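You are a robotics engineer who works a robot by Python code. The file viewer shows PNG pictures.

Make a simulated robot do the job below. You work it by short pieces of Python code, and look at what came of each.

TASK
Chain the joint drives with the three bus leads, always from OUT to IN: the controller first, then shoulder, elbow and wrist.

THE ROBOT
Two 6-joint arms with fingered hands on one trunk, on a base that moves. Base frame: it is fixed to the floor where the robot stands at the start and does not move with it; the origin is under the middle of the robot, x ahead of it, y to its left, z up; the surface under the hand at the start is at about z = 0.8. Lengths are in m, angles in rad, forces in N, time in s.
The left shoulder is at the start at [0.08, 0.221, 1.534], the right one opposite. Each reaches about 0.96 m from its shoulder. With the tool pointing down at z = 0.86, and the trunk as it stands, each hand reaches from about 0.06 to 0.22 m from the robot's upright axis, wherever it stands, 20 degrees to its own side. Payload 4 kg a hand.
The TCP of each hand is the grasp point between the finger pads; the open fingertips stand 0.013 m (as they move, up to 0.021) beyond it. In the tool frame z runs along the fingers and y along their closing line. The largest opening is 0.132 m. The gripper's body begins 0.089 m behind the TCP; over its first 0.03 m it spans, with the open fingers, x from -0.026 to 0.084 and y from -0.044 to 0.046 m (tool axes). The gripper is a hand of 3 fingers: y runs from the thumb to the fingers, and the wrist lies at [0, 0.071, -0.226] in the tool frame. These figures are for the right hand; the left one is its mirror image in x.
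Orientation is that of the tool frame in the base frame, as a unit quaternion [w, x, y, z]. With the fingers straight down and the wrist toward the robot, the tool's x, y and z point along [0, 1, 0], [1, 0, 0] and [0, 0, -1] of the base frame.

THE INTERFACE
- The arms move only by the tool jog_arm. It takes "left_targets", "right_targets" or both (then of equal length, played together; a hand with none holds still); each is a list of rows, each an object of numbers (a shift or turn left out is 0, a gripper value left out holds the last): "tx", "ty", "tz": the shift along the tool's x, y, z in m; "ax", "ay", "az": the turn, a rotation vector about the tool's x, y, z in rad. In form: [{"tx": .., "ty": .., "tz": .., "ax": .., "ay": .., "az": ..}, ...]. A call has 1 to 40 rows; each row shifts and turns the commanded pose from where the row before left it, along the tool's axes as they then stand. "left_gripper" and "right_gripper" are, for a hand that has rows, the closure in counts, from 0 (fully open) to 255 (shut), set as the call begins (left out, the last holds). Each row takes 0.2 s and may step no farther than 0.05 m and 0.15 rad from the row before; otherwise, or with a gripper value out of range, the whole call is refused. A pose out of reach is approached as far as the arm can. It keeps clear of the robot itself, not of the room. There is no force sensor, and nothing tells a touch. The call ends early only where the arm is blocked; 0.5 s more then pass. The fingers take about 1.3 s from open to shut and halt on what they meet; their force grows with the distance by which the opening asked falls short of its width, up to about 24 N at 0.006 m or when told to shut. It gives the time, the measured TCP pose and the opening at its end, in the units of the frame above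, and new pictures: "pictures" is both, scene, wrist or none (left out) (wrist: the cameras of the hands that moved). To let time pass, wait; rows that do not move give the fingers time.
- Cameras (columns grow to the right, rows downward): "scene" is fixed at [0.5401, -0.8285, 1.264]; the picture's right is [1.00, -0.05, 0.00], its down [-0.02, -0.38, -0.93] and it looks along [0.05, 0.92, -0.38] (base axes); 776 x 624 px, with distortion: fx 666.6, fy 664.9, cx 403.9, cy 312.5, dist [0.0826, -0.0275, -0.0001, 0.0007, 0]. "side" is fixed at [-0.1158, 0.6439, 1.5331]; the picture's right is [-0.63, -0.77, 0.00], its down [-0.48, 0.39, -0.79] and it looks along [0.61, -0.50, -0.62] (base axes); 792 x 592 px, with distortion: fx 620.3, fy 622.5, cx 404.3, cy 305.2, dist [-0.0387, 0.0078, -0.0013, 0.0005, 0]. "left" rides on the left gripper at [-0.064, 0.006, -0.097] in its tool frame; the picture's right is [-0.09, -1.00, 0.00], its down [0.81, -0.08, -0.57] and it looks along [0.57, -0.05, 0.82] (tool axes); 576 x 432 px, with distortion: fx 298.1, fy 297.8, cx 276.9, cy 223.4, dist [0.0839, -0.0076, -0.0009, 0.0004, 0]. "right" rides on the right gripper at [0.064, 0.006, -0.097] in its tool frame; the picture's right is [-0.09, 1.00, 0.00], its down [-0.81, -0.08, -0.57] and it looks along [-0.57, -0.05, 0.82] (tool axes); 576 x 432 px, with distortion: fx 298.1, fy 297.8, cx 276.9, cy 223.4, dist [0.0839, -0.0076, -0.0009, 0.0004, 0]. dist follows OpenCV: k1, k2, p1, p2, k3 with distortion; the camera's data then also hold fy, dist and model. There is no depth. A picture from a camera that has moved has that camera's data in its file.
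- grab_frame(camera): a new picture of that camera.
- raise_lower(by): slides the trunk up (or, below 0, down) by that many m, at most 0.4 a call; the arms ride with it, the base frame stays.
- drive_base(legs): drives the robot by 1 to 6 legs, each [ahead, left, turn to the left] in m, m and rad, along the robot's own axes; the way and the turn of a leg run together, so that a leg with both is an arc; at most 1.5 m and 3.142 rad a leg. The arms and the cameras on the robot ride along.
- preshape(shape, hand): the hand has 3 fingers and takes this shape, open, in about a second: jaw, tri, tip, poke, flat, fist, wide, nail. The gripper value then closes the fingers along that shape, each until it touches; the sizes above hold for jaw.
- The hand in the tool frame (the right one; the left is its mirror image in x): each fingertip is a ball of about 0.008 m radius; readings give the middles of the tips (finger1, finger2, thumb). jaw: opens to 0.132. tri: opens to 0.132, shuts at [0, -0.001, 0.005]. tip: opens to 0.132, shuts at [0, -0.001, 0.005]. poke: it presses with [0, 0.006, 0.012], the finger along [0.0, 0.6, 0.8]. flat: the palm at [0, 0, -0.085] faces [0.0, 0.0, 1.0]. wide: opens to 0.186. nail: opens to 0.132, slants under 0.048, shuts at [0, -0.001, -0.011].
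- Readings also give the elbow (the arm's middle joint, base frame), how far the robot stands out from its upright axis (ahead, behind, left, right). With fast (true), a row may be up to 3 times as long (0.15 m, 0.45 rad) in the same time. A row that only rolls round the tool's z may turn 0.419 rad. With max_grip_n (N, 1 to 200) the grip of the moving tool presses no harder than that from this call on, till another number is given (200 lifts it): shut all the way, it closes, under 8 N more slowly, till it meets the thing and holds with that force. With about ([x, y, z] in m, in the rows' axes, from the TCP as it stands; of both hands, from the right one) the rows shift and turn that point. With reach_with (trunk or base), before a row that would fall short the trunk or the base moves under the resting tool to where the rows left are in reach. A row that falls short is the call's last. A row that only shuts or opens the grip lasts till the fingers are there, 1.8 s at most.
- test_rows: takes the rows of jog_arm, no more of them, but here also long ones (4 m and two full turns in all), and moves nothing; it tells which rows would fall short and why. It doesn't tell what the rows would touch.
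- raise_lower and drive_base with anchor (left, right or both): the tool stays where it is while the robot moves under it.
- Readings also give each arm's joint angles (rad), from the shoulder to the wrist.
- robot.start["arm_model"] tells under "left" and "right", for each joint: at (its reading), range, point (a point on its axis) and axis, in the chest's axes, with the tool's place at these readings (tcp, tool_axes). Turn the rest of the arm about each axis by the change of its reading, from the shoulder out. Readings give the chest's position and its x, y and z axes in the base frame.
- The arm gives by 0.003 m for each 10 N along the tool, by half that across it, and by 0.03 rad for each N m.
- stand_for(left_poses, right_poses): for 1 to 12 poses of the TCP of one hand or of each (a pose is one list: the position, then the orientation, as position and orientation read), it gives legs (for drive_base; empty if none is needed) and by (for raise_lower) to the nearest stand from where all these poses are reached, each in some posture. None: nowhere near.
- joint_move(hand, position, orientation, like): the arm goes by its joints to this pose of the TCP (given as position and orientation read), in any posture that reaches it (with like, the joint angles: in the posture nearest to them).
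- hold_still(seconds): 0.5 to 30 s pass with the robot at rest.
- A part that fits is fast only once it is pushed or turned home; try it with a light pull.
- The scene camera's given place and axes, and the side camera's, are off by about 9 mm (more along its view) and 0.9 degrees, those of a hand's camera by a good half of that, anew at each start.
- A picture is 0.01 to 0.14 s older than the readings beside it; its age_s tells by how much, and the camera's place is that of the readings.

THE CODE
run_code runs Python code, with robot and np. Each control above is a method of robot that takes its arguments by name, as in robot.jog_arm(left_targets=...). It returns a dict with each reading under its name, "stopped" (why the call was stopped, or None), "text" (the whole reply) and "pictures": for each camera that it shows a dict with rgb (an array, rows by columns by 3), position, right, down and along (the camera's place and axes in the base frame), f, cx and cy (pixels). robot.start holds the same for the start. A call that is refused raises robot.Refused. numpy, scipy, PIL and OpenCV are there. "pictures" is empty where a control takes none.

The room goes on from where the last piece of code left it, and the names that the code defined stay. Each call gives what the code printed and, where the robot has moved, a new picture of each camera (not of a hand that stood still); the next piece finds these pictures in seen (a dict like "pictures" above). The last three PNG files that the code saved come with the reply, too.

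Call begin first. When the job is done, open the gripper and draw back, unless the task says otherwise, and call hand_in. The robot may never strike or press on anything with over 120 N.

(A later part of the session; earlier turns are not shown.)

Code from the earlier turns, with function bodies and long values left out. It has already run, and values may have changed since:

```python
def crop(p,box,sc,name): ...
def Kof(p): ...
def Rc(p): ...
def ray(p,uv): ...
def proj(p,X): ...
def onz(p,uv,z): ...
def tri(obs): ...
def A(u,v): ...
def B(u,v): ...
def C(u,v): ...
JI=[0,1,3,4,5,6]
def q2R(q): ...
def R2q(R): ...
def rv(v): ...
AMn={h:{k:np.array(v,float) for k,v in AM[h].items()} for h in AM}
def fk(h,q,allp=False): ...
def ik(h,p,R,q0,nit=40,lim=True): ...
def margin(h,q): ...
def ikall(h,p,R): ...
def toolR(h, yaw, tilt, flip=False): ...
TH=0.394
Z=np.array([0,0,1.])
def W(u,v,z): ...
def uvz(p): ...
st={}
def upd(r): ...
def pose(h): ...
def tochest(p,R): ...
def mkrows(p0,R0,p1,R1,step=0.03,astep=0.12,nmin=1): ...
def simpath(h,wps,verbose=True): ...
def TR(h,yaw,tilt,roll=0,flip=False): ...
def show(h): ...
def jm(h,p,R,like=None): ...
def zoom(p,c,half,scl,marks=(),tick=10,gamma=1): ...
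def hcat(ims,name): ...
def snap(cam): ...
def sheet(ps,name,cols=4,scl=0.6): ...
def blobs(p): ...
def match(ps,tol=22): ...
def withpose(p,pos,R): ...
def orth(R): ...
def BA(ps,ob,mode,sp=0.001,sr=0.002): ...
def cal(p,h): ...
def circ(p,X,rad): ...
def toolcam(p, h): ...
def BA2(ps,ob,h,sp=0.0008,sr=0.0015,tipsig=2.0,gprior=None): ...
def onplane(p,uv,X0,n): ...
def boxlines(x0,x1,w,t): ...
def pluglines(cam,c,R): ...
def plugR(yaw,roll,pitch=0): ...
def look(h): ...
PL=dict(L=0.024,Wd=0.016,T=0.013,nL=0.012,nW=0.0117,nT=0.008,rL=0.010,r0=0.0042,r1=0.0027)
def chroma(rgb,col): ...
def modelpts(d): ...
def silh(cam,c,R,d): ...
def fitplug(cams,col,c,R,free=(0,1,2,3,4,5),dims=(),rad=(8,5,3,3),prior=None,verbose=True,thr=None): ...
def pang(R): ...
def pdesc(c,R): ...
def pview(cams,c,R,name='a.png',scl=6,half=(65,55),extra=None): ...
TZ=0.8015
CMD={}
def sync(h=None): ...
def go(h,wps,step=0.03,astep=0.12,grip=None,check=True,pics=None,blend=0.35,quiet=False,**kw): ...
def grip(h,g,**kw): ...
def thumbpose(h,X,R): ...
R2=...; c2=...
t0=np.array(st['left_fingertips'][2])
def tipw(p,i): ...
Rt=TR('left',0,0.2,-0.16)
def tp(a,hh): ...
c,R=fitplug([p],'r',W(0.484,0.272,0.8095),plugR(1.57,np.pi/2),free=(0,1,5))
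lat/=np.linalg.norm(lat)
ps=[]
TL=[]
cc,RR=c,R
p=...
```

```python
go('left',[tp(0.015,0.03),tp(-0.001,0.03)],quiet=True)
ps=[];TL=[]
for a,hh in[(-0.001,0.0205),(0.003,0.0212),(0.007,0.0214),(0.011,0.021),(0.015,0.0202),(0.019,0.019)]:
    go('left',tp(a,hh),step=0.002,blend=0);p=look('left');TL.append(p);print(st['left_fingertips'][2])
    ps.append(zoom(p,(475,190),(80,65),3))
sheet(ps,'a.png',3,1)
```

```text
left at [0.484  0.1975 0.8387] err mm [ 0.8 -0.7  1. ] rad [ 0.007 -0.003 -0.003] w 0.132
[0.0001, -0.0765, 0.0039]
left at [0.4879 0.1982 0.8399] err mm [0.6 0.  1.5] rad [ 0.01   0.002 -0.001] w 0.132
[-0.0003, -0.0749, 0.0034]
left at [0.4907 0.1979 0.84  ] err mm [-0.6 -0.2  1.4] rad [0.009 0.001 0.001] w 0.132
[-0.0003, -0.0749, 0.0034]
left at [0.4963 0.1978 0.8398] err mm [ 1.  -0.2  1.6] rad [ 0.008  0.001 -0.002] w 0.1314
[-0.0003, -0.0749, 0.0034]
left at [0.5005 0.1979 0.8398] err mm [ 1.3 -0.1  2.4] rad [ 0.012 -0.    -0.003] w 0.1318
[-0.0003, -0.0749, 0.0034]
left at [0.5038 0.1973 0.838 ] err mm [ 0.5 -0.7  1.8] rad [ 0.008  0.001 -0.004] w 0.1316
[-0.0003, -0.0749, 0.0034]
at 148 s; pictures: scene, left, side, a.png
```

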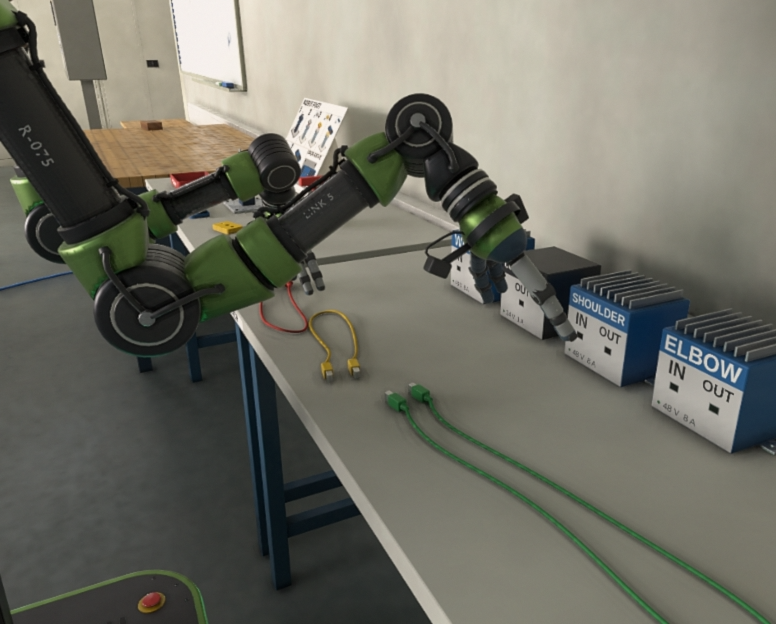

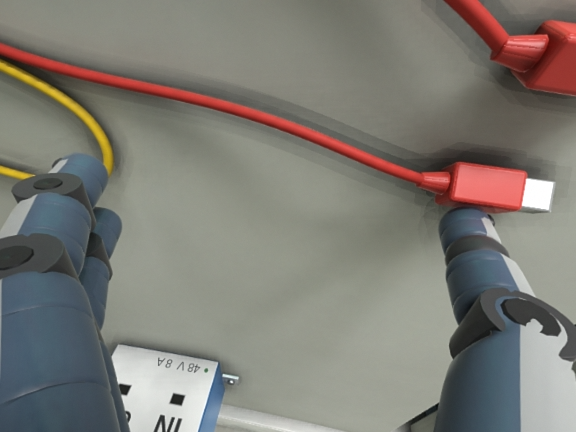

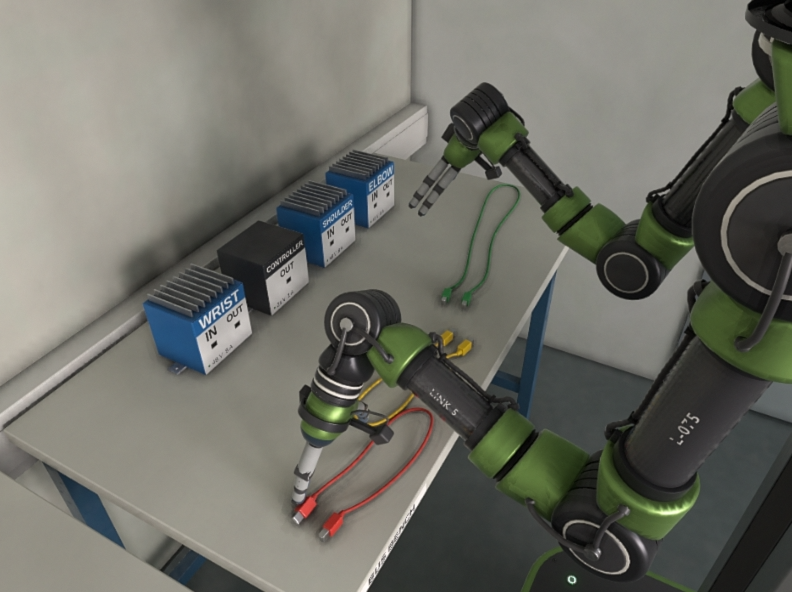

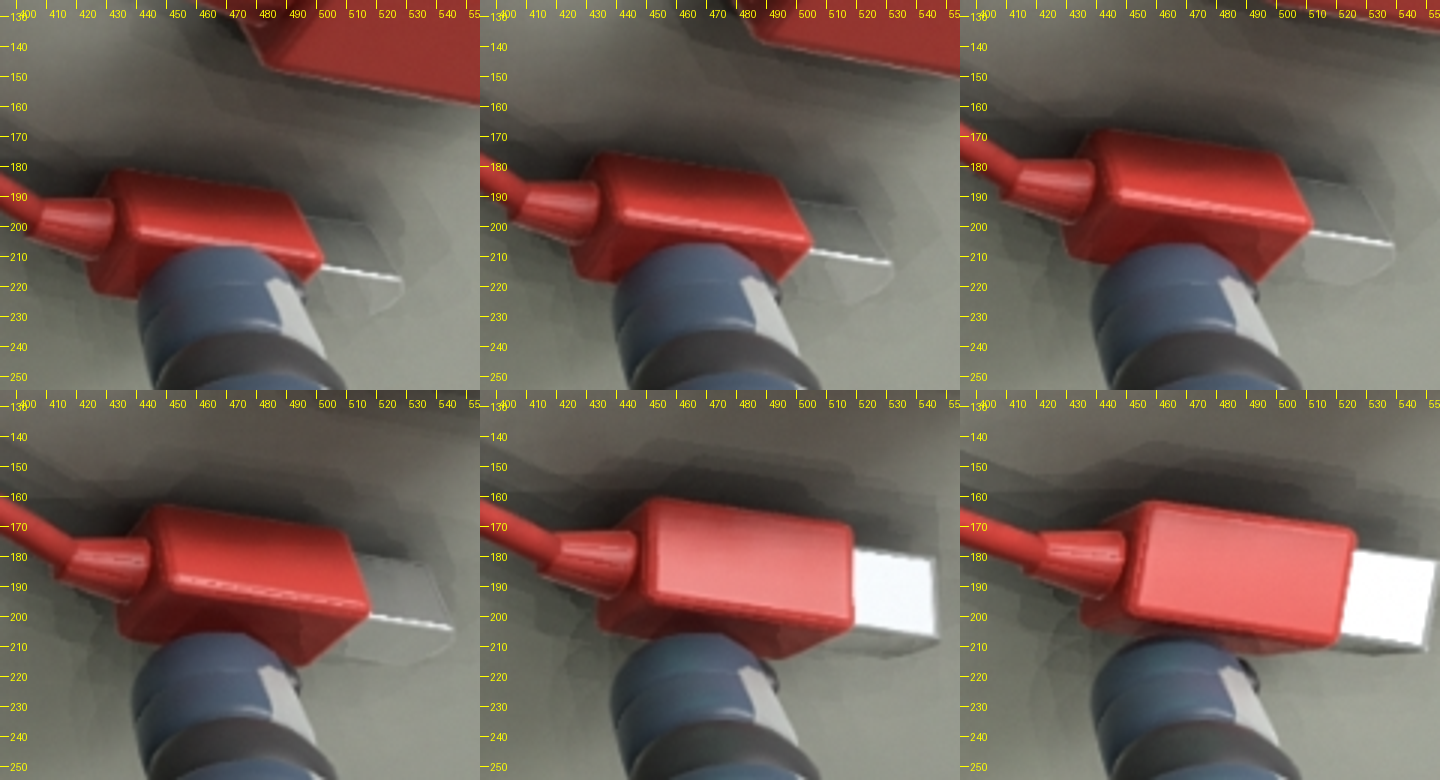

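```python
cc,RR=c,R
for p in TL:
    cc,RR=fitplug([p],'r',cc,RR,prior=lambda c2,R2:[(c2[2]-TZ-0.5*(PL['Wd']*abs(R2[2,1])+PL['T']*abs(R2[2,2])))/0.0003]);T=tipw(p,2);print('   thumb in plug frame',RR.T@(T-cc)*1000,'lat',(T-c)@lat*1000,'z',(T[2]-TZ)*1000)
ps=[]
for a,hh in[(0.022,0.0178),(0.025,0.0162)]:
    go('left',tp(a,hh),step=0.002,blend=0);p=look('left');TL.append(p);print(st['left_fingertips'][2])
    ps.append(zoom(p,(475,190),(80,65),4))
sheet(ps,'a.png',2,1)
```

```text
fit n [70] med 0.13 c [0.4845 0.2723 0.8094] yaw,roll,pitch [1.575 1.552 0.02 ] {}
   thumb in plug frame [ 0.1167 13.6351  0.5996] lat -0.19254353365531326 z 21.54025095868317
fit n [74] med 0.14 c [0.4847 0.2723 0.8092] yaw,roll,pitch [1.561 1.551 0.005] {}
   thumb in plug frame [-0.5091 13.678   3.5454] lat 2.9121918957817603 z 21.46627863394823
fit n [83] med 0.14 c [0.4872 0.2724 0.8095] yaw,roll,pitch [1.575 1.601 0.033] {}
   thumb in plug frame [-1.0447 15.2071  5.9539] lat 8.5637032751203 z 22.992802097887676
fit n [90] med 0.14 c [0.4869 0.2728 0.8099] yaw,roll,pitch [1.567 1.707 0.019] {}
   thumb in plug frame [-1.6685 15.3267  7.2495] lat 11.152885487645278 z 22.607413169258518
fit n [93] med 0.17 c [0.4891 0.2724 0.8113] yaw,roll,pitch [1.555 2.053 0.003] {}
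   thumb in plug frame [-0.7017 15.9498  5.2449] lat 16.138849133359514 z 21.523198413053723
fit n [101] med 0.12 c [0.4918 0.2709 0.8114] yaw,roll,pitch [ 1.542  2.302 -0.031] {}
   thumb in plug frame [-0.6541 16.3416  3.8705] lat 20.592364365903215 z 19.50616150633744
left at [0.5057 0.1974 0.8362] err mm [-0.5 -0.6  1.2] rad [ 0.004  0.003 -0.006] w 0.1318
[-0.0001, -0.0757, 0.0038]
left at [0.5086 0.1978 0.8333] err mm [-0.6 -0.1 -0.1] rad [ 0.004  0.001 -0.004] w 0.1319
[-0.0001, -0.0757, 0.0038]
at 151 s; pictures: scene, left, side, a.png
```

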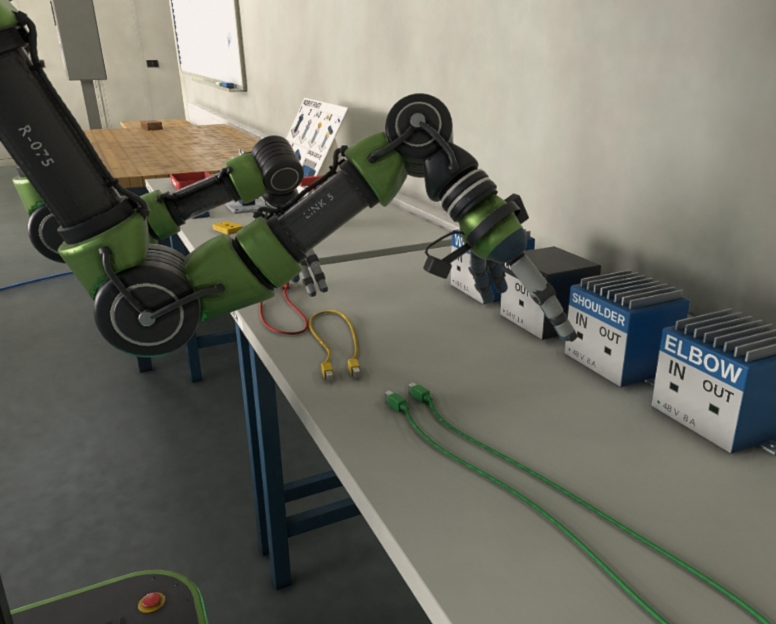

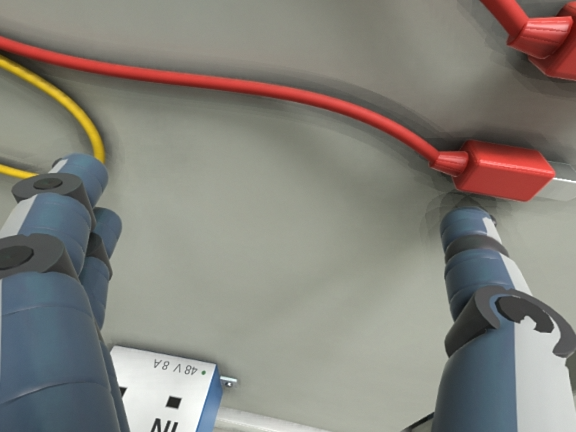

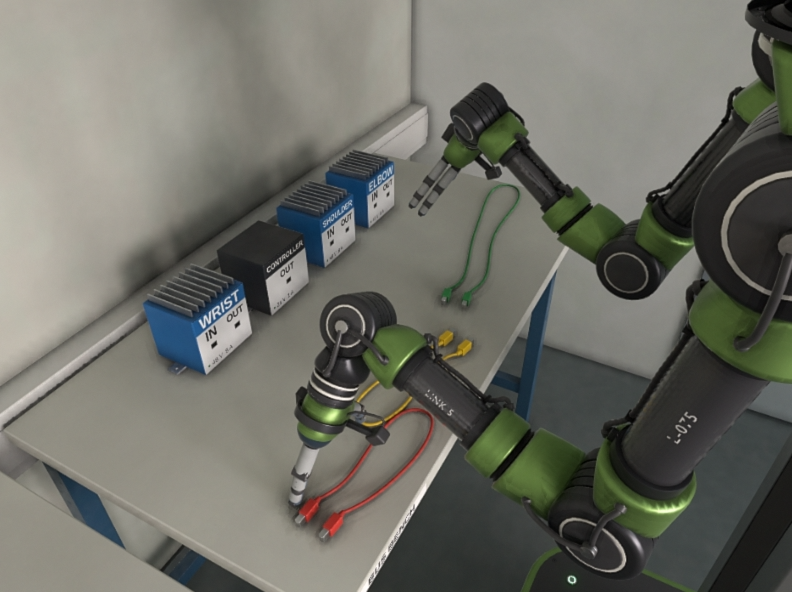

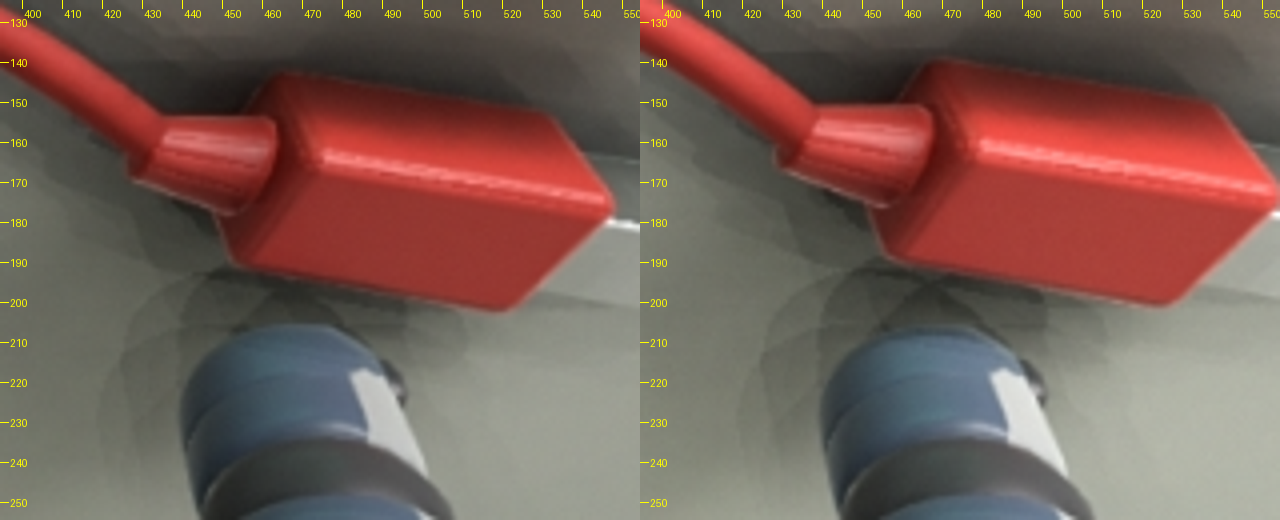

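```python
go('left',[(CMD['left'][0]+Z*0.05,CMD['left'][1]),(W(0.58,0.25,0.95),TR('left',0,0.4))])
def ikw(h,p,R,base=(0,0,0),dz=0):
    # base: u,v,heading rel. to bench ; dz: chest z offset from 1.533
    Rb=rv([0,0,TH+base[2]]);ch=W(base[0],base[1],1.533+dz)+Rb@np.array([0.006,0,0])
    return ikall(h,Rb.T@(p-ch),Rb.T@R)
for dz in(-0.18,-0.3):
  for v in(0.1,-0.1,-0.3,-0.5):
    so=ikw('right',W(0.78,v,0.845),TR('right',0,0.15,1.38),dz=dz)
    print(dz,v,[(np.round(q[JI],2).tolist()) for q in so])
for dz in(-0.18,-0.3):
 for (u,v) in((0.48,0.1),(0.48,-0.1),(0.48,-0.3),(0.65,0.1),(0.65,-0.2)):
  for yaw in(-1.0,-0.5,0,0.5,1.0,1.57,2.0,2.5):
    so=ikw('right',W(u,v,0.815),TR('right',yaw,0.15),dz=dz)
    print(dz,u,v,yaw,[(np.round(q[JI],2).tolist()) for q in so])
```

```text
left at [0.5808 0.2485 0.9505] err mm [ 0.8 -1.5  0.5] rad [-0.     0.006 -0.002] w 0.1319
-0.18 0.1 []
-0.18 -0.1 []
-0.18 -0.3 []
-0.18 -0.5 []
-0.3 0.1 []
-0.3 -0.1 []
-0.3 -0.3 []
-0.3 -0.5 []
-0.18 0.48 0.1 -1.0 []
-0.18 0.48 0.1 -0.5 []
-0.18 0.48 0.1 0 []
-0.18 0.48 0.1 0.5 [[-0.83, 0.32, 1.44, -0.72, -1.82, -1.35], [-0.83, 0.32, 1.44, 2.42, 1.82, 1.79]]
-0.18 0.48 0.1 1.0 [[-0.8, 0.22, 1.58, -0.65, -1.51, -1.78], [-0.8, 0.22, 1.58, 2.49, 1.51, 1.37]]
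-0.18 0.48 0.1 1.57 [[-0.72, 0.16, 1.67, -0.37, -1.21, -2.35], [-0.72, 0.16, 1.67, 2.77, 1.21, 0.8]]
-0.18 0.48 0.1 2.0 [[-0.64, 0.15, 1.67, -0.03, -1.11, -2.87]]
-0.18 0.48 0.1 2.5 [[-0.57, 0.2, 1.6, 0.37, -1.2, 2.81], [-0.57, 0.2, 1.6, -2.77, 1.2, -0.33]]
-0.18 0.48 -0.1 -1.0 []
-0.18 0.48 -0.1 -0.5 []
-0.18 0.48 -0.1 0 [[-0.48, 0.09, 1.74, -0.74, -1.97, -1.29], [-0.48, 0.09, 1.74, 2.4, 1.97, 1.85]]
-0.18 0.48 -0.1 0.5 [[-0.46, -0.01, 1.86, -0.69, -1.65, -1.69], [-0.46, -0.01, 1.86, 2.45, 1.65, 1.46]]
-0.18 0.48 -0.1 1.0 [[-0.39, -0.08, 1.94, -0.49, -1.34, -2.14], [-0.39, -0.08, 1.94, 2.65, 1.34, 1.0]]
-0.18 0.48 -0.1 1.57 [[-0.26, -0.1, 1.96, -0.06, -1.15, -2.82]]
-0.18 0.48 -0.1 2.0 [[-0.17, -0.06, 1.92, 0.3, -1.21, 2.93], [-0.17, -0.06, 1.92, -2.85, 1.21, -0.21]]
-0.18 0.48 -0.1 2.5 [[-0.12, 0.02, 1.82, 0.58, -1.44, 2.43], [-0.12, 0.02, 1.82, -2.56, 1.44, -0.71]]
-0.18 0.48 -0.3 -1.0 []
-0.18 0.48 -0.3 -0.5 [[0.0, 0.07, 1.77, -0.74, -1.99, -1.28], [0.0, 0.07, 1.77, 2.4, 1.99, 1.86]]
-0.18 0.48 -0.3 0 [[0.02, -0.03, 1.89, -0.7, -1.66, -1.68], [0.02, -0.03, 1.88, 2.44, 1.66, 1.47]]
-0.18 0.48 -0.3 0.5 [[0.1, -0.11, 1.96, -0.5, -1.35, -2.13], [0.1, -0.11, 1.96, 2.64, 1.35, 1.01]]
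-0.18 0.48 -0.3 1.0 [[0.21, -0.13, 1.99, -0.13, -1.16, -2.72]]
-0.18 0.48 -0.3 1.57 [[0.33, -0.08, 1.94, 0.34, -1.23, 2.86], [0.33, -0.08, 1.94, -2.8, 1.23, -0.28]]
-0.18 0.48 -0.3 2.0 [[0.38, -0.0, 1.86, 0.58, -1.44, 2.43], [0.38, -0.0, 1.86, -2.56, 1.44, -0.71]]
-0.18 0.48 -0.3 2.5 [[0.39, 0.1, 1.74, 0.72, -1.72, 2.04], [0.38, 0.1, 1.74, -2.43, 1.72, -1.1]]
-0.18 0.65 0.1 -1.0 []
-0.18 0.65 0.1 -0.5 []
-0.18 0.65 0.1 0 []
-0.18 0.65 0.1 0.5 [[-0.63, 0.77, 0.69, -0.71, -1.46, -1.31], [-0.63, 0.77, 0.69, 2.43, 1.46, 1.84]]
-0.18 0.65 0.1 1.0 [[-0.59, 0.62, 0.95, -0.62, -1.21, -1.81], [-0.59, 0.62, 0.95, 2.52, 1.21, 1.33]]
-0.18 0.65 0.1 1.57 [[-0.52, 0.56, 1.06, -0.27, -0.96, -2.48]]
-0.18 0.65 0.1 2.0 []
-0.18 0.65 0.1 2.5 [[-0.42, 0.68, 0.86, 0.51, -1.02, 2.53], [-0.42, 0.68, 0.86, -2.63, 1.02, -0.61]]
-0.18 0.65 -0.2 -1.0 []
-0.18 0.65 -0.2 -0.5 [[-0.17, 0.58, 1.02, -0.66, -1.92, -0.98], [-0.17, 0.58, 1.02, 2.49, 1.92, 2.17]]
-0.18 0.65 -0.2 0 [[-0.17, 0.46, 1.23, -0.71, -1.66, -1.42], [-0.17, 0.45, 1.23, 2.43, 1.66, 1.72]]
-0.18 0.65 -0.2 0.5 [[-0.13, 0.36, 1.39, -0.61, -1.37, -1.88], [-0.13, 0.36, 1.39, 2.54, 1.37, 1.27]]
-0.18 0.65 -0.2 1.0 [[-0.06, 0.31, 1.46, -0.32, -1.13, -2.41], [-0.06, 0.31, 1.46, 2.82, 1.13, 0.73]]
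-0.18 0.65 -0.2 1.57 []
-0.18 0.65 -0.2 2.0 [[0.07, 0.39, 1.34, 0.46, -1.18, 2.64], [0.07, 0.39, 1.34, -2.68, 1.18, -0.51]]
-0.18 0.65 -0.2 2.5 [[0.1, 0.5, 1.17, 0.66, -1.41, 2.14], [0.1, 0.5, 1.17, -2.48, 1.41, -1.0]]
-0.3 0.48 0.1 -1.0 []
-0.3 0.48 0.1 -0.5 []
-0.3 0.48 0.1 0 []
-0.3 0.48 0.1 0.5 []
-0.3 0.48 0.1 1.0 [[-0.8, 0.31, 1.82, -0.67, -1.77, -1.98], [-0.8, 0.31, 1.81, 2.48, 1.77, 1.17]]
-0.3 0.48 0.1 1.57 [[-0.72, 0.25, 1.9, -0.34, -1.53, -2.46], [-0.72, 0.25, 1.9, 2.8, 1.53, 0.68]]
-0.3 0.48 0.1 2.0 [[-0.64, 0.25, 1.9, -0.02, -1.45, -2.88]]
-0.3 0.48 0.1 2.5 [[-0.57, 0.3, 1.84, 0.34, -1.5, 2.93], [-0.57, 0.3, 1.84, -2.8, 1.5, -0.22]]
-0.3 0.48 -0.1 -1.0 []
-0.3 0.48 -0.1 -0.5 []
-0.3 0.48 -0.1 0 []
-0.3 0.48 -0.1 0.5 [[-0.46, 0.11, 2.1, -0.74, -1.92, -1.92], [-0.46, 0.11, 2.1, 2.4, 1.92, 1.22]]
-0.3 0.48 -0.1 1.0 [[-0.39, 0.04, 2.18, -0.48, -1.66, -2.31], [-0.39, 0.04, 2.18, 2.66, 1.66, 0.83]]
-0.3 0.48 -0.1 1.57 [[-0.26, 0.02, 2.2, -0.06, -1.52, -2.84]]
-0.3 0.48 -0.1 2.0 [[-0.17, 0.06, 2.16, -2.86, 1.56, -0.11]]
-0.3 0.48 -0.1 2.5 [[-0.12, 0.13, 2.06, 0.59, -1.73, 2.62], [-0.12, 0.13, 2.06, -2.56, 1.73, -0.52]]
-0.3 0.48 -0.3 -1.0 []
-0.3 0.48 -0.3 -0.5 []
-0.3 0.48 -0.3 0 [[0.02, 0.08, 2.13, -0.75, -1.93, -1.92], [0.02, 0.08, 2.13, 2.39, 1.93, 1.22]]
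-0.3 0.48 -0.3 0.5 [[0.1, 0.01, 2.21, -0.49, -1.67, -2.31], [0.1, 0.01, 2.21, 2.65, 1.67, 0.84]]
-0.3 0.48 -0.3 1.0 [[0.21, -0.01, 2.24, -0.12, -1.53, -2.77]]
-0.3 0.48 -0.3 1.57 [[0.33, 0.04, 2.18, 0.32, -1.58, 2.98], [0.33, 0.04, 2.18, -2.82, 1.58, -0.16]]
-0.3 0.48 -0.3 2.0 [[0.38, 0.11, 2.1, 0.58, -1.73, 2.63], [0.38, 0.11, 2.1, -2.56, 1.73, -0.51]]
-0.3 0.48 -0.3 2.5 [[0.38, 0.2, 1.98, 0.78, -1.97, 2.28], [0.38, 0.2, 1.98, -2.36, 1.97, -0.86]]
-0.3 0.65 0.1 -1.0 []
-0.3 0.65 0.1 -0.5 []
-0.3 0.65 0.1 0 [[-0.63, 0.91, 0.78, -0.68, -1.96, -1.06], [-0.63, 0.91, 0.78, 2.46, 1.96, 2.08]]
-0.3 0.65 0.1 0.5 [[-0.63, 0.75, 1.07, -0.72, -1.74, -1.55], [-0.63, 0.75, 1.07, 2.42, 1.74, 1.6]]
-0.3 0.65 0.1 1.0 [[-0.59, 0.65, 1.26, -0.58, -1.49, -2.0], [-0.59, 0.65, 1.26, 2.56, 1.49, 1.14]]
-0.3 0.65 0.1 1.57 [[-0.52, 0.6, 1.34, -0.23, -1.28, -2.57]]
-0.3 0.65 0.1 2.0 []
-0.3 0.65 0.1 2.5 [[-0.42, 0.69, 1.19, 0.44, -1.32, 2.7], [-0.42, 0.69, 1.19, -2.7, 1.32, -0.44]]
-0.3 0.65 -0.2 -1.0 []
-0.3 0.65 -0.2 -0.5 []
-0.3 0.65 -0.2 0 [[-0.17, 0.51, 1.49, -0.76, -1.9, -1.64], [-0.17, 0.51, 1.49, 2.38, 1.9, 1.5]]
-0.3 0.65 -0.2 0.5 [[-0.13, 0.43, 1.63, -0.59, -1.63, -2.06], [-0.13, 0.43, 1.63, 2.55, 1.63, 1.09]]
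-0.3 0.65 -0.2 1.0 [[-0.06, 0.39, 1.7, -0.3, -1.44, -2.51], [-0.06, 0.39, 1.7, 2.85, 1.44, 0.63]]
-0.3 0.65 -0.2 1.57 []
-0.3 0.65 -0.2 2.0 [[0.07, 0.46, 1.59, 0.42, -1.47, 2.78], [0.07, 0.46, 1.59, -2.72, 1.47, -0.36]]
-0.3 0.65 -0.2 2.5 [[0.1, 0.55, 1.43, 0.66, -1.66, 2.34], [0.1, 0.55, 1.43, -2.48, 1.66, -0.8]]
at 152 s; pictures: scene, left, side
```

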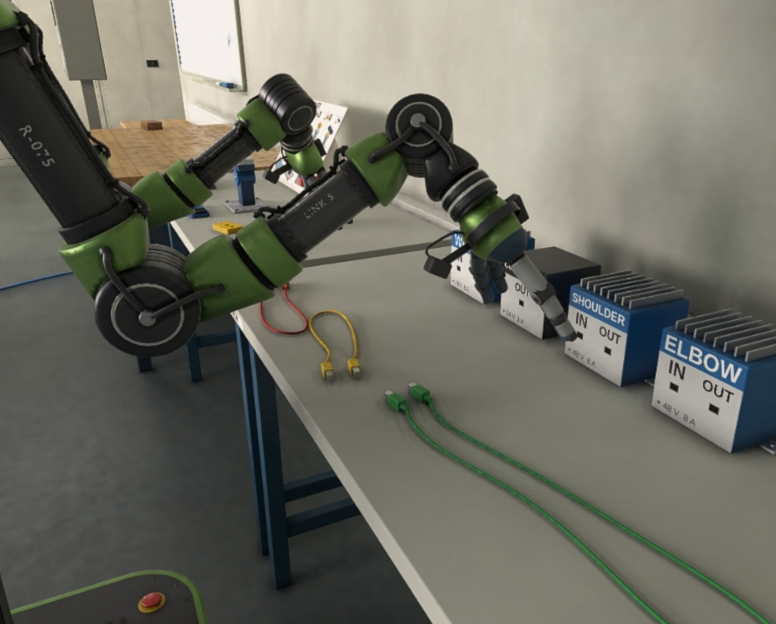

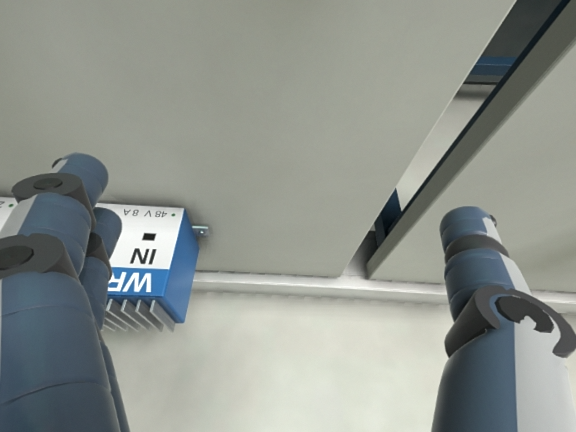

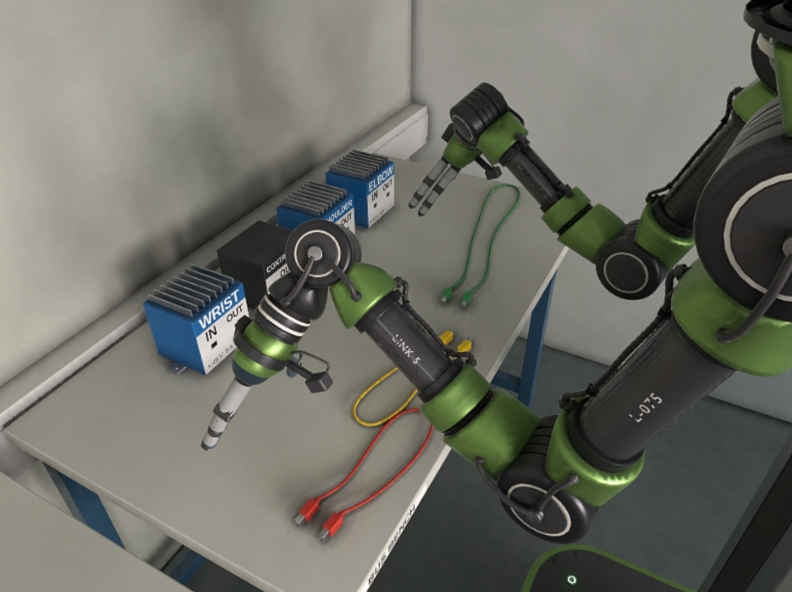

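```python
for bu in(0,0.06,0.12):
 for dz in(-0.18,-0.28,-0.38):
  for v in(0.1,-0.05,-0.2):
    so=ikw('right',W(0.78,v,0.845),TR('right',0,0.15,1.38),base=(bu,0,0),dz=dz)
    print(bu,dz,v,[(np.round(q[JI],2).tolist(),'elbow z %.2f'%(fk('right',q,True)[2][2]+1.533+dz)) for q in so])
print(uvz(TR('right',0,0.15,1.38).T))
for k,v in AMn['right'].items():
    if k=='point':print(np.linalg.norm(v[3]-v[1]),np.linalg.norm(v[5]-v[3]))
```

```text
0 -0.18 0.1 []
0 -0.18 -0.05 []
0 -0.18 -0.2 []
0 -0.28 0.1 []
0 -0.28 -0.05 []
0 -0.28 -0.2 []
0 -0.38 0.1 [([-0.17, 0.98, 0.64, 0.65, -1.39, -1.3], 'elbow z 0.98'), ([-0.17, 0.98, 0.64, -2.49, 1.39, 1.84], 'elbow z 0.98')]
0 -0.38 -0.05 [([0.05, 0.93, 0.74, 0.68, -1.57, -1.45], 'elbow z 0.96'), ([0.05, 0.93, 0.74, -2.46, 1.57, 1.69], 'elbow z 0.96')]
0 -0.38 -0.2 [([0.27, 1.11, 0.38, 0.68, -1.56, -1.73], 'elbow z 1.02'), ([0.27, 1.11, 0.37, -2.46, 1.56, 1.41], 'elbow z 1.02')]
0.06 -0.18 0.1 []
0.06 -0.18 -0.05 []
0.06 -0.18 -0.2 []
0.06 -0.28 0.1 [([-0.19, 0.71, 0.85, 0.65, -1.34, -1.33], 'elbow z 1.00'), ([-0.19, 0.71, 0.85, -2.49, 1.34, 1.82], 'elbow z 1.00')]
0.06 -0.28 -0.05 [([0.06, 0.67, 0.92, 0.68, -1.51, -1.5], 'elbow z 0.98'), ([0.06, 0.67, 0.92, -2.46, 1.51, 1.64], 'elbow z 0.98')]
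0.06 -0.28 -0.2 [([0.3, 0.8, 0.7, 0.68, -1.59, -1.75], 'elbow z 1.02'), ([0.3, 0.8, 0.7, -2.46, 1.59, 1.39], 'elbow z 1.02')]
0.06 -0.38 0.1 [([-0.19, 0.72, 1.12, 0.63, -1.56, -1.15], 'elbow z 0.90'), ([-0.19, 0.72, 1.12, -2.51, 1.56, 1.99], 'elbow z 0.90')]
0.06 -0.38 -0.05 [([0.06, 0.69, 1.18, 0.69, -1.73, -1.33], 'elbow z 0.89'), ([0.06, 0.69, 1.18, -2.45, 1.73, 1.82], 'elbow z 0.89')]
0.06 -0.38 -0.2 [([0.3, 0.78, 1.02, 0.7, -1.82, -1.55], 'elbow z 0.92'), ([0.3, 0.78, 1.01, -2.44, 1.82, 1.59], 'elbow z 0.92')]
0.12 -0.18 0.1 [([-0.21, 0.55, 0.85, 0.68, -1.19, -1.42], 'elbow z 1.05'), ([-0.21, 0.55, 0.85, -2.46, 1.19, 1.72], 'elbow z 1.05')]
0.12 -0.18 -0.05 [([0.06, 0.5, 0.92, 0.69, -1.38, -1.62], 'elbow z 1.04'), ([0.06, 0.5, 0.92, -2.45, 1.38, 1.53], 'elbow z 1.04')]
0.12 -0.18 -0.2 [([0.33, 0.63, 0.7, 0.68, -1.48, -1.88], 'elbow z 1.07'), ([0.33, 0.63, 0.7, -2.46, 1.48, 1.26], 'elbow z 1.07')]
0.12 -0.28 0.1 [([-0.21, 0.5, 1.21, 0.63, -1.45, -1.22], 'elbow z 0.94'), ([-0.21, 0.5, 1.21, -2.51, 1.45, 1.93], 'elbow z 0.94')]
0.12 -0.28 -0.05 [([0.06, 0.47, 1.27, 0.68, -1.63, -1.42], 'elbow z 0.94'), ([0.06, 0.47, 1.27, -2.46, 1.63, 1.72], 'elbow z 0.94')]
0.12 -0.28 -0.2 [([0.33, 0.56, 1.12, 0.69, -1.75, -1.66], 'elbow z 0.96'), ([0.33, 0.56, 1.12, -2.45, 1.75, 1.48], 'elbow z 0.96')]
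0.12 -0.38 0.1 [([-0.21, 0.55, 1.43, 0.63, -1.66, -1.06], 'elbow z 0.85'), ([-0.21, 0.55, 1.43, -2.51, 1.66, 2.08], 'elbow z 0.85')]
0.12 -0.38 -0.05 [([0.06, 0.52, 1.48, 0.71, -1.83, -1.25], 'elbow z 0.85'), ([0.06, 0.52, 1.48, -2.44, 1.83, 1.89], 'elbow z 0.85')]
0.12 -0.38 -0.2 [([0.33, 0.6, 1.34, 0.74, -1.95, -1.48], 'elbow z 0.87'), ([0.33, 0.6, 1.34, -2.41, 1.95, 1.66], 'elbow z 0.87')]
[[-0.9888  0.1467 -0.0283]
 [ 0.      0.1896  0.9819]
 [ 0.1494  0.9708 -0.1875]]
0.3768451804123279 0.34409471079922166
at 152 s; pictures: none, as the robot has not moved
```

```python
go('left',(W(0.62,0.28,1.08),TR('left',0,0.75)))
go('right',(W(0.68,-0.25,1.04),TR('right',0,0.5)))
upd(robot.raise_lower(by=-0.10));sync()
go('right',[(W(0.68,-0.15,0.95),TR('right',0,0.3,0.7)),(W(0.68,-0.08,0.90),TR('right',0,0.15,1.39))],grip=230)
print(st['text'])
```

```text
left at [0.6206 0.2782 1.0798] err mm [ 0.6 -1.8 -0.2] rad [0.003 0.001 0.005] w 0.1319
right at [ 0.6795 -0.249   1.0407] err mm [-0.5  1.   0.7] rad [-0.004 -0.006 -0.   ] w 0.1311
  q [ 0.02  0.62  1.64 -0.02 -2.01 -1.41] margin 0.00 err 0.0097
  q [ 0.11  0.56  1.27  0.7  -1.73 -1.4 ] margin 0.00 err 0.0097
Traceback (most recent call last):
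  File "code32", line 5, in <module>
    go('right',[(W(0.68,-0.15,0.95),TR('right',0,0.3,0.7)),(W(0.68,-0.08,0.90),TR('right',0,0.15,1.39))],grip=230)
    ~~^^^^^^^^^^^^^^^^^^^^^^^^^^^^^^^^^^^^^^^^^^^^^^^^^^^^^^^^^^^^^^^^^^^^^^^^^^^^^^^^^^^^^^^^^^^^^^^^^^^^^^^^^^^^
  File "code24", line 11, in go
    simpath(h,wps); raise Exception('path not ok')
                    ^^^^^^^^^^^^^^^^^^^^^^^^^^^^^^
Exception: path not ok
at 157 s; pictures: scene, right, left, side
```

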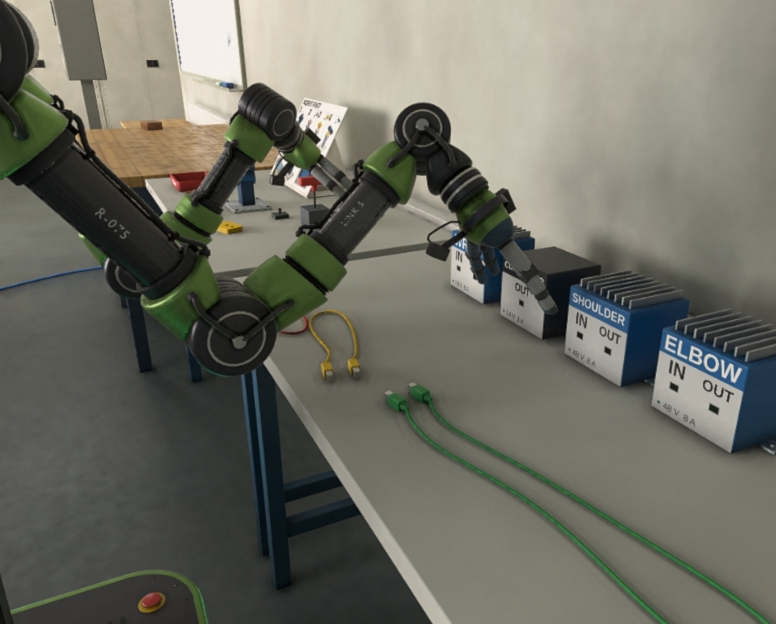

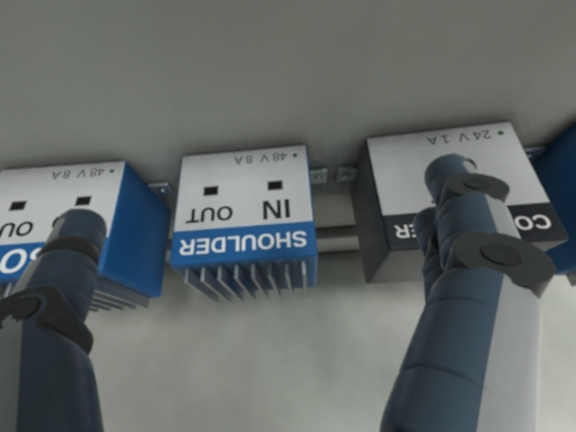

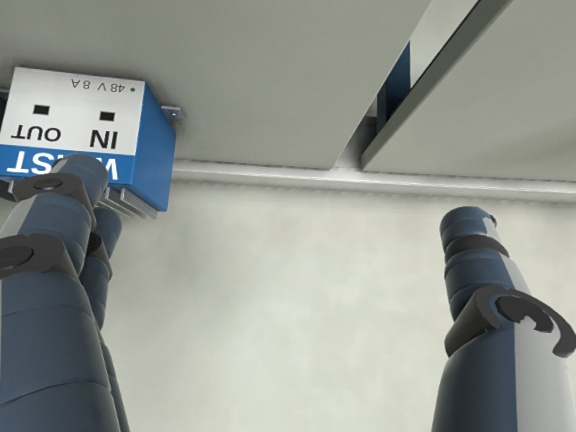

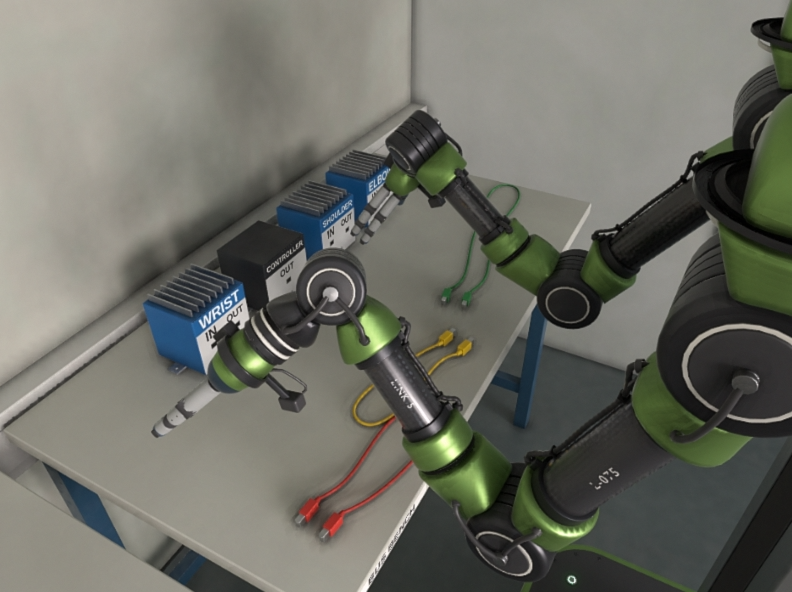

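```python
go('right',[(W(0.68,-0.15,0.93),TR('right',0,0.55,0.7)),(W(0.68,-0.08,0.89),TR('right',0,0.15,1.39))],grip=230)
wp=(W(0.66,0.10,0.90),TR('left',-0.9,0.6))
print(simpath('left',[wp]))
go('left',wp)
print(st['left_elbow'],st['right_elbow'],st['right_fingertips'])
```

```text
right at [ 0.6803 -0.0802  0.8899] err mm [ 0.3 -0.2 -0.1] rad [ 0.002  0.006 -0.003] w 0.0125
  q [-0.14  0.33  1.89 -0.17 -1.34 -2.14] margin 0.36 err 0.0000
True
left at [0.6606 0.1    0.8995] err mm [ 0.6 -0.  -0.5] rad [ 0.001 -0.004 -0.005] w 0.1319
[0.1364, 0.2714, 0.9108] [0.376, -0.1117, 0.9518] [[0.0124, 0.0138, 0.0051], [-0.0115, 0.0144, 0.0048], [-0.0001, -0.0159, 0.0031]]
at 163 s; pictures: scene, right, left, side
```

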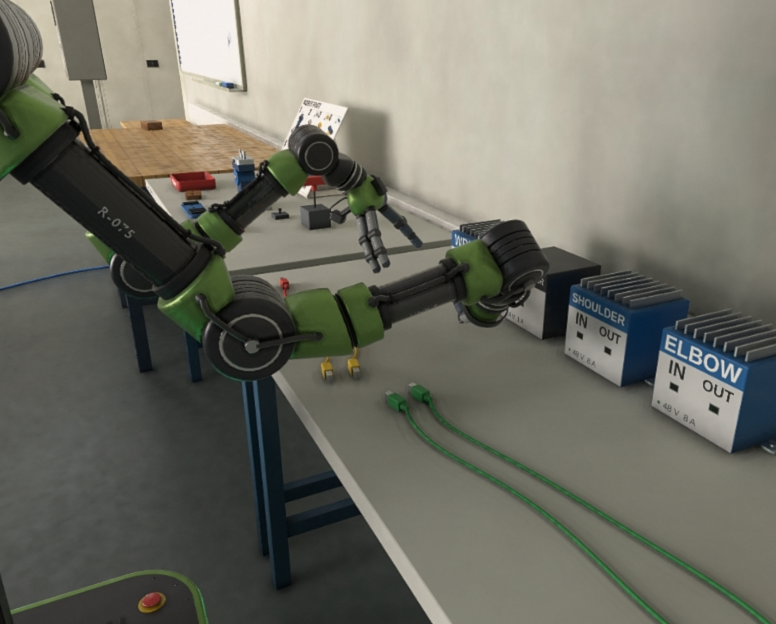

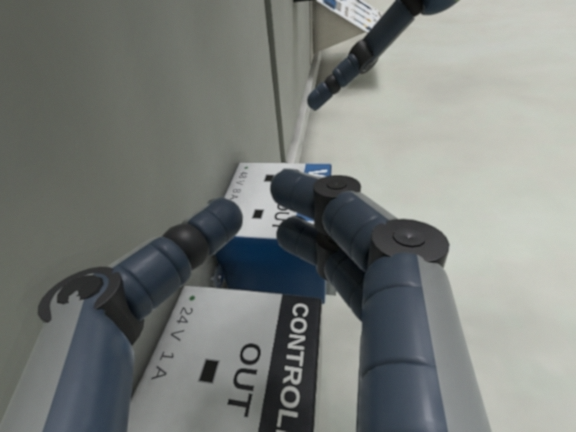

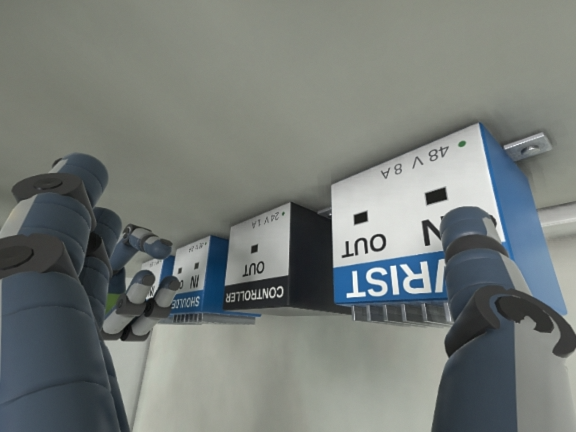

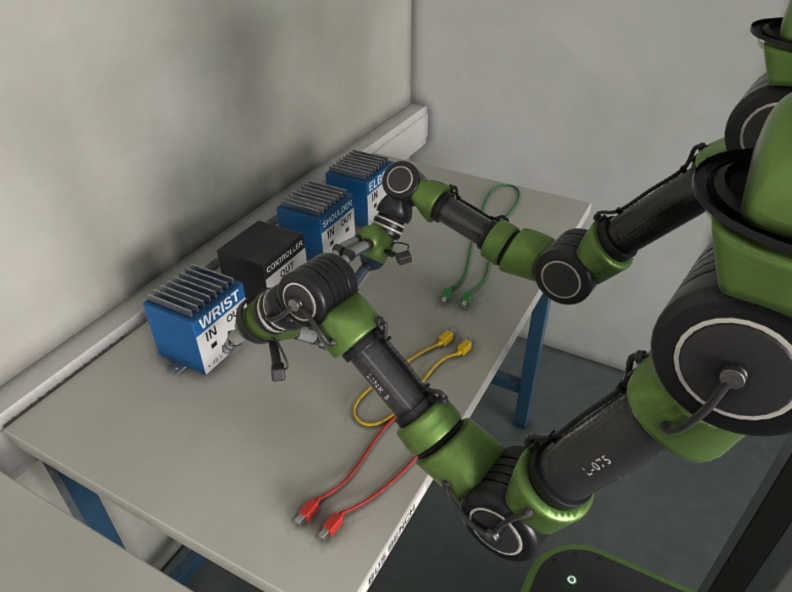

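```python
wp=(W(0.665,0.0,0.85),TR('left',-1.2,0.6))
print(simpath('left',[wp]));go('left',wp)
Rr=TR('right',0,0.15,1.39)
go('right',(W(0.68,-0.08,0.858),Rr))
for z in np.arange(0.854,0.838,-0.002):
    go('right',(W(0.68,-0.08,z),Rr),blend=0);print(st['right_fingertips'][2])
    if pose('right')[0][2]-z>0.0025: break
p=look('left');zoom(p,(220,220),(120,90),5,gamma=0.7).save('a.png')
```

```text
q [-0.26  0.36  1.67 -0.03 -1.15 -2.29] margin 0.71 err 0.0000
True
left at [ 0.665  -0.001   0.8501] err mm [-0.  -1.   0.1] rad [-0.001  0.003 -0.004] w 0.1319
right at [ 0.6795 -0.0789  0.8594] err mm [-0.5  1.1  1.4] rad [ 0.001 -0.001 -0.   ] w 0.0125
right at [ 0.6792 -0.0785  0.8542] err mm [-0.8  1.5  0.2] rad [-0.002 -0.001 -0.003] w 0.0125
[-0.0001, -0.0159, 0.0031]
right at [ 0.6787 -0.0792  0.8522] err mm [-1.3  0.8  0.2] rad [-0.002 -0.001 -0.003] w 0.0125
[-0.0001, -0.0159, 0.0031]
right at [ 0.6801 -0.0782  0.8485] err mm [ 0.1  1.8 -1.5] rad [-0.001  0.001 -0.002] w 0.0125
[-0.0001, -0.0159, 0.0031]
right at [ 0.6796 -0.0796  0.8476] err mm [-0.4  0.4 -0.4] rad [-0.002 -0.001 -0.001] w 0.0124
[-0.0001, -0.0159, 0.0031]
right at [ 0.6795 -0.0796  0.8471] err mm [-0.5  0.4  1.1] rad [-0.005 -0.003 -0.003] w 0.0121
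[0.0001, -0.0147, 0.0039]
right at [ 0.6793 -0.0799  0.8455] err mm [-0.7  0.1  1.5] rad [-0.013 -0.001 -0.006] w 0.0114
[-0.0005, -0.0132, 0.004]
right at [ 0.6804 -0.08    0.8468] err mm [ 0.4 -0.   4.8] rad [-0.018  0.    -0.006] w 0.0118
[-0.0002, -0.0134, 0.0042]
at 170 s; pictures: scene, right, left, side, a.png
```

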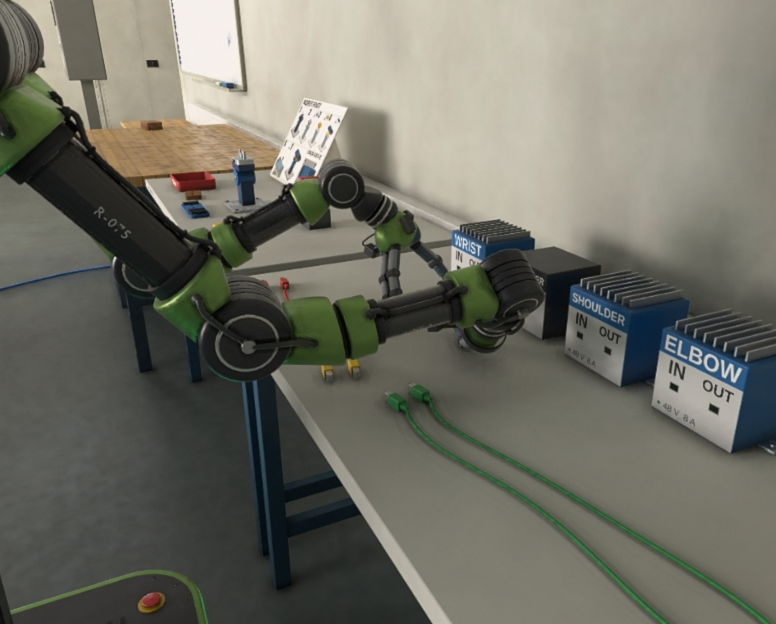

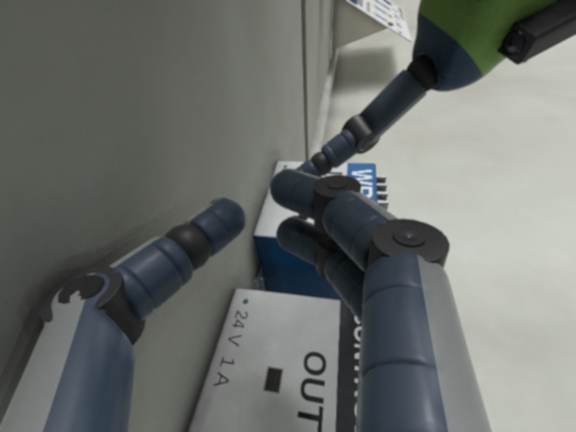

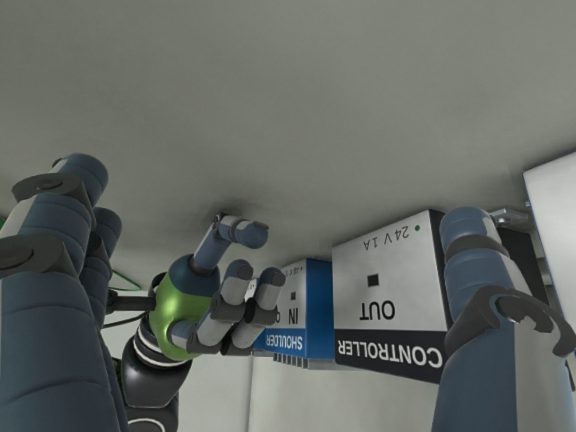

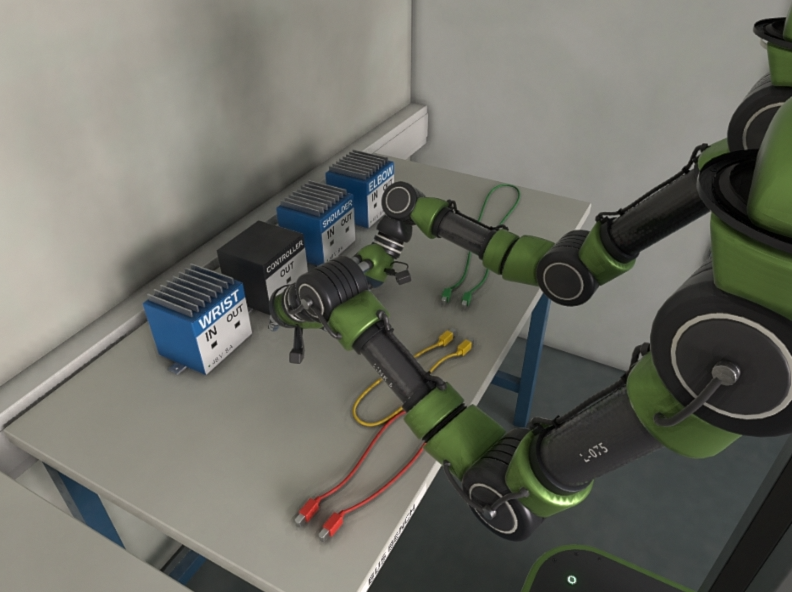

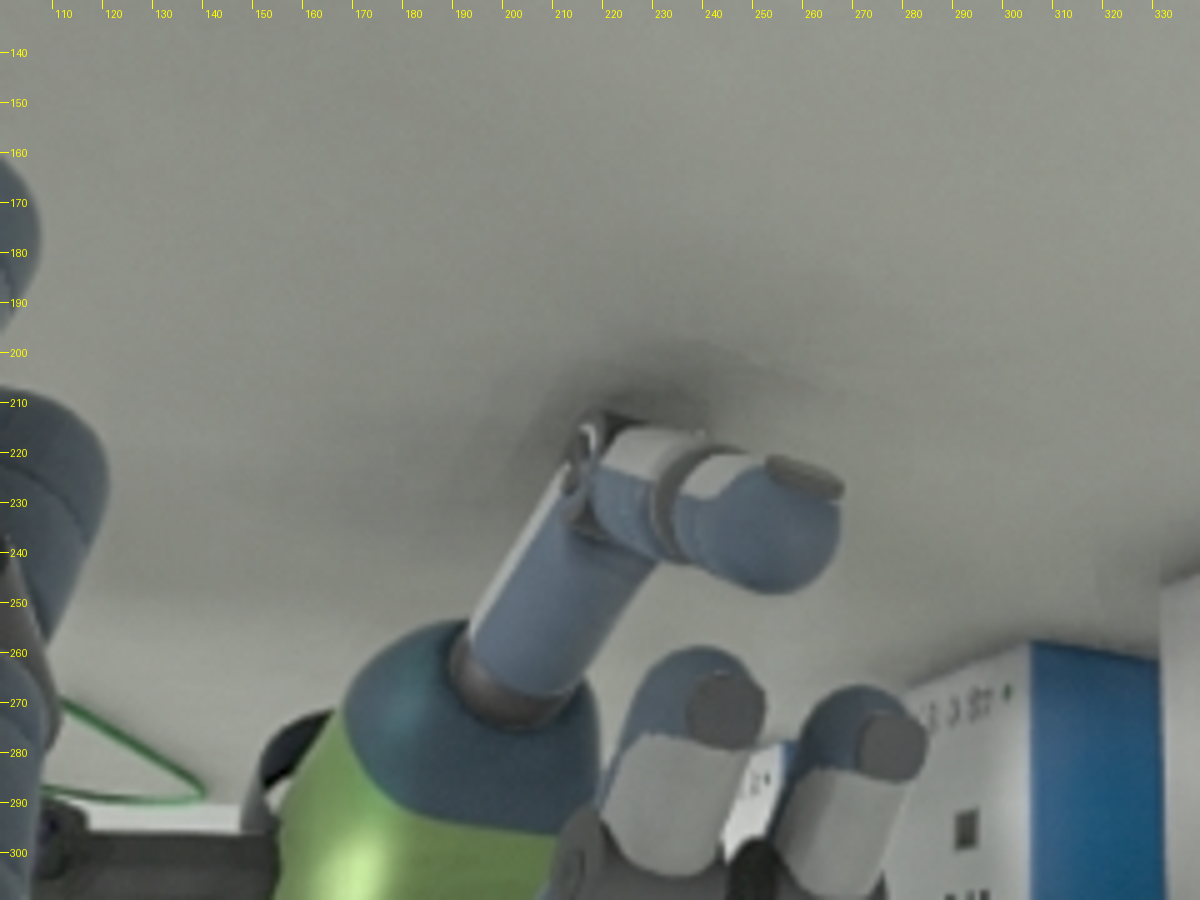

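```python
go('right',(W(0.68,-0.08,0.90),Rr))
go('left',[(W(0.66,0.05,0.93),TR('left',-1.0,0.6)),(W(0.62,0.28,0.98),TR('left',-0.3,0.75))])
go('right',[(W(0.68,-0.15,0.93),TR('right',0,0.55,0.7)),(W(0.60,-0.15,0.93),TR('right',0.6,0.4,0))],grip=170)
upd(robot.raise_lower(by=0.12));sync()
LPARK=lambda: None
wp=[(W(0.56,0.42,1.14),TR('left',0.1,0.8)),(W(0.42,0.60,1.16),TR('left',0.55,0.8))]
print(simpath('left',wp));go('left',wp)
r=upd(robot.drive_base(legs=[[0,0.17,0]]));sync();print(st['robot x, y, heading'],uvz(st['chest position']))
```

```text
right at [ 0.6805 -0.0794  0.9004] err mm [0.5 0.6 0.4] rad [-0.002 -0.001 -0.003] w 0.0139
left at [0.6193 0.2812 0.9791] err mm [-0.7  1.2 -0.9] rad [-0.003 -0.006  0.   ] w 0.1319
right at [ 0.599  -0.1497  0.9273] err mm [-1.   0.3 -2.7] rad [-0.002  0.007  0.001] w 0.0439
  q [ 0.33  0.28  2.33 -0.53 -1.68 -1.82] margin 0.24 err 0.0000
  q [ 0.77  0.31  2.37 -0.54 -1.75 -1.86] margin 0.17 err 0.0000
True
left at [0.421  0.6001 1.1603] err mm [1.  0.1 0.3] rad [-0.001  0.003 -0.005] w 0.1319
[-0.0682, 0.1596, 0.397] [0.0027 0.1704 1.3718]
at 185 s; pictures: scene, right, left, side
```

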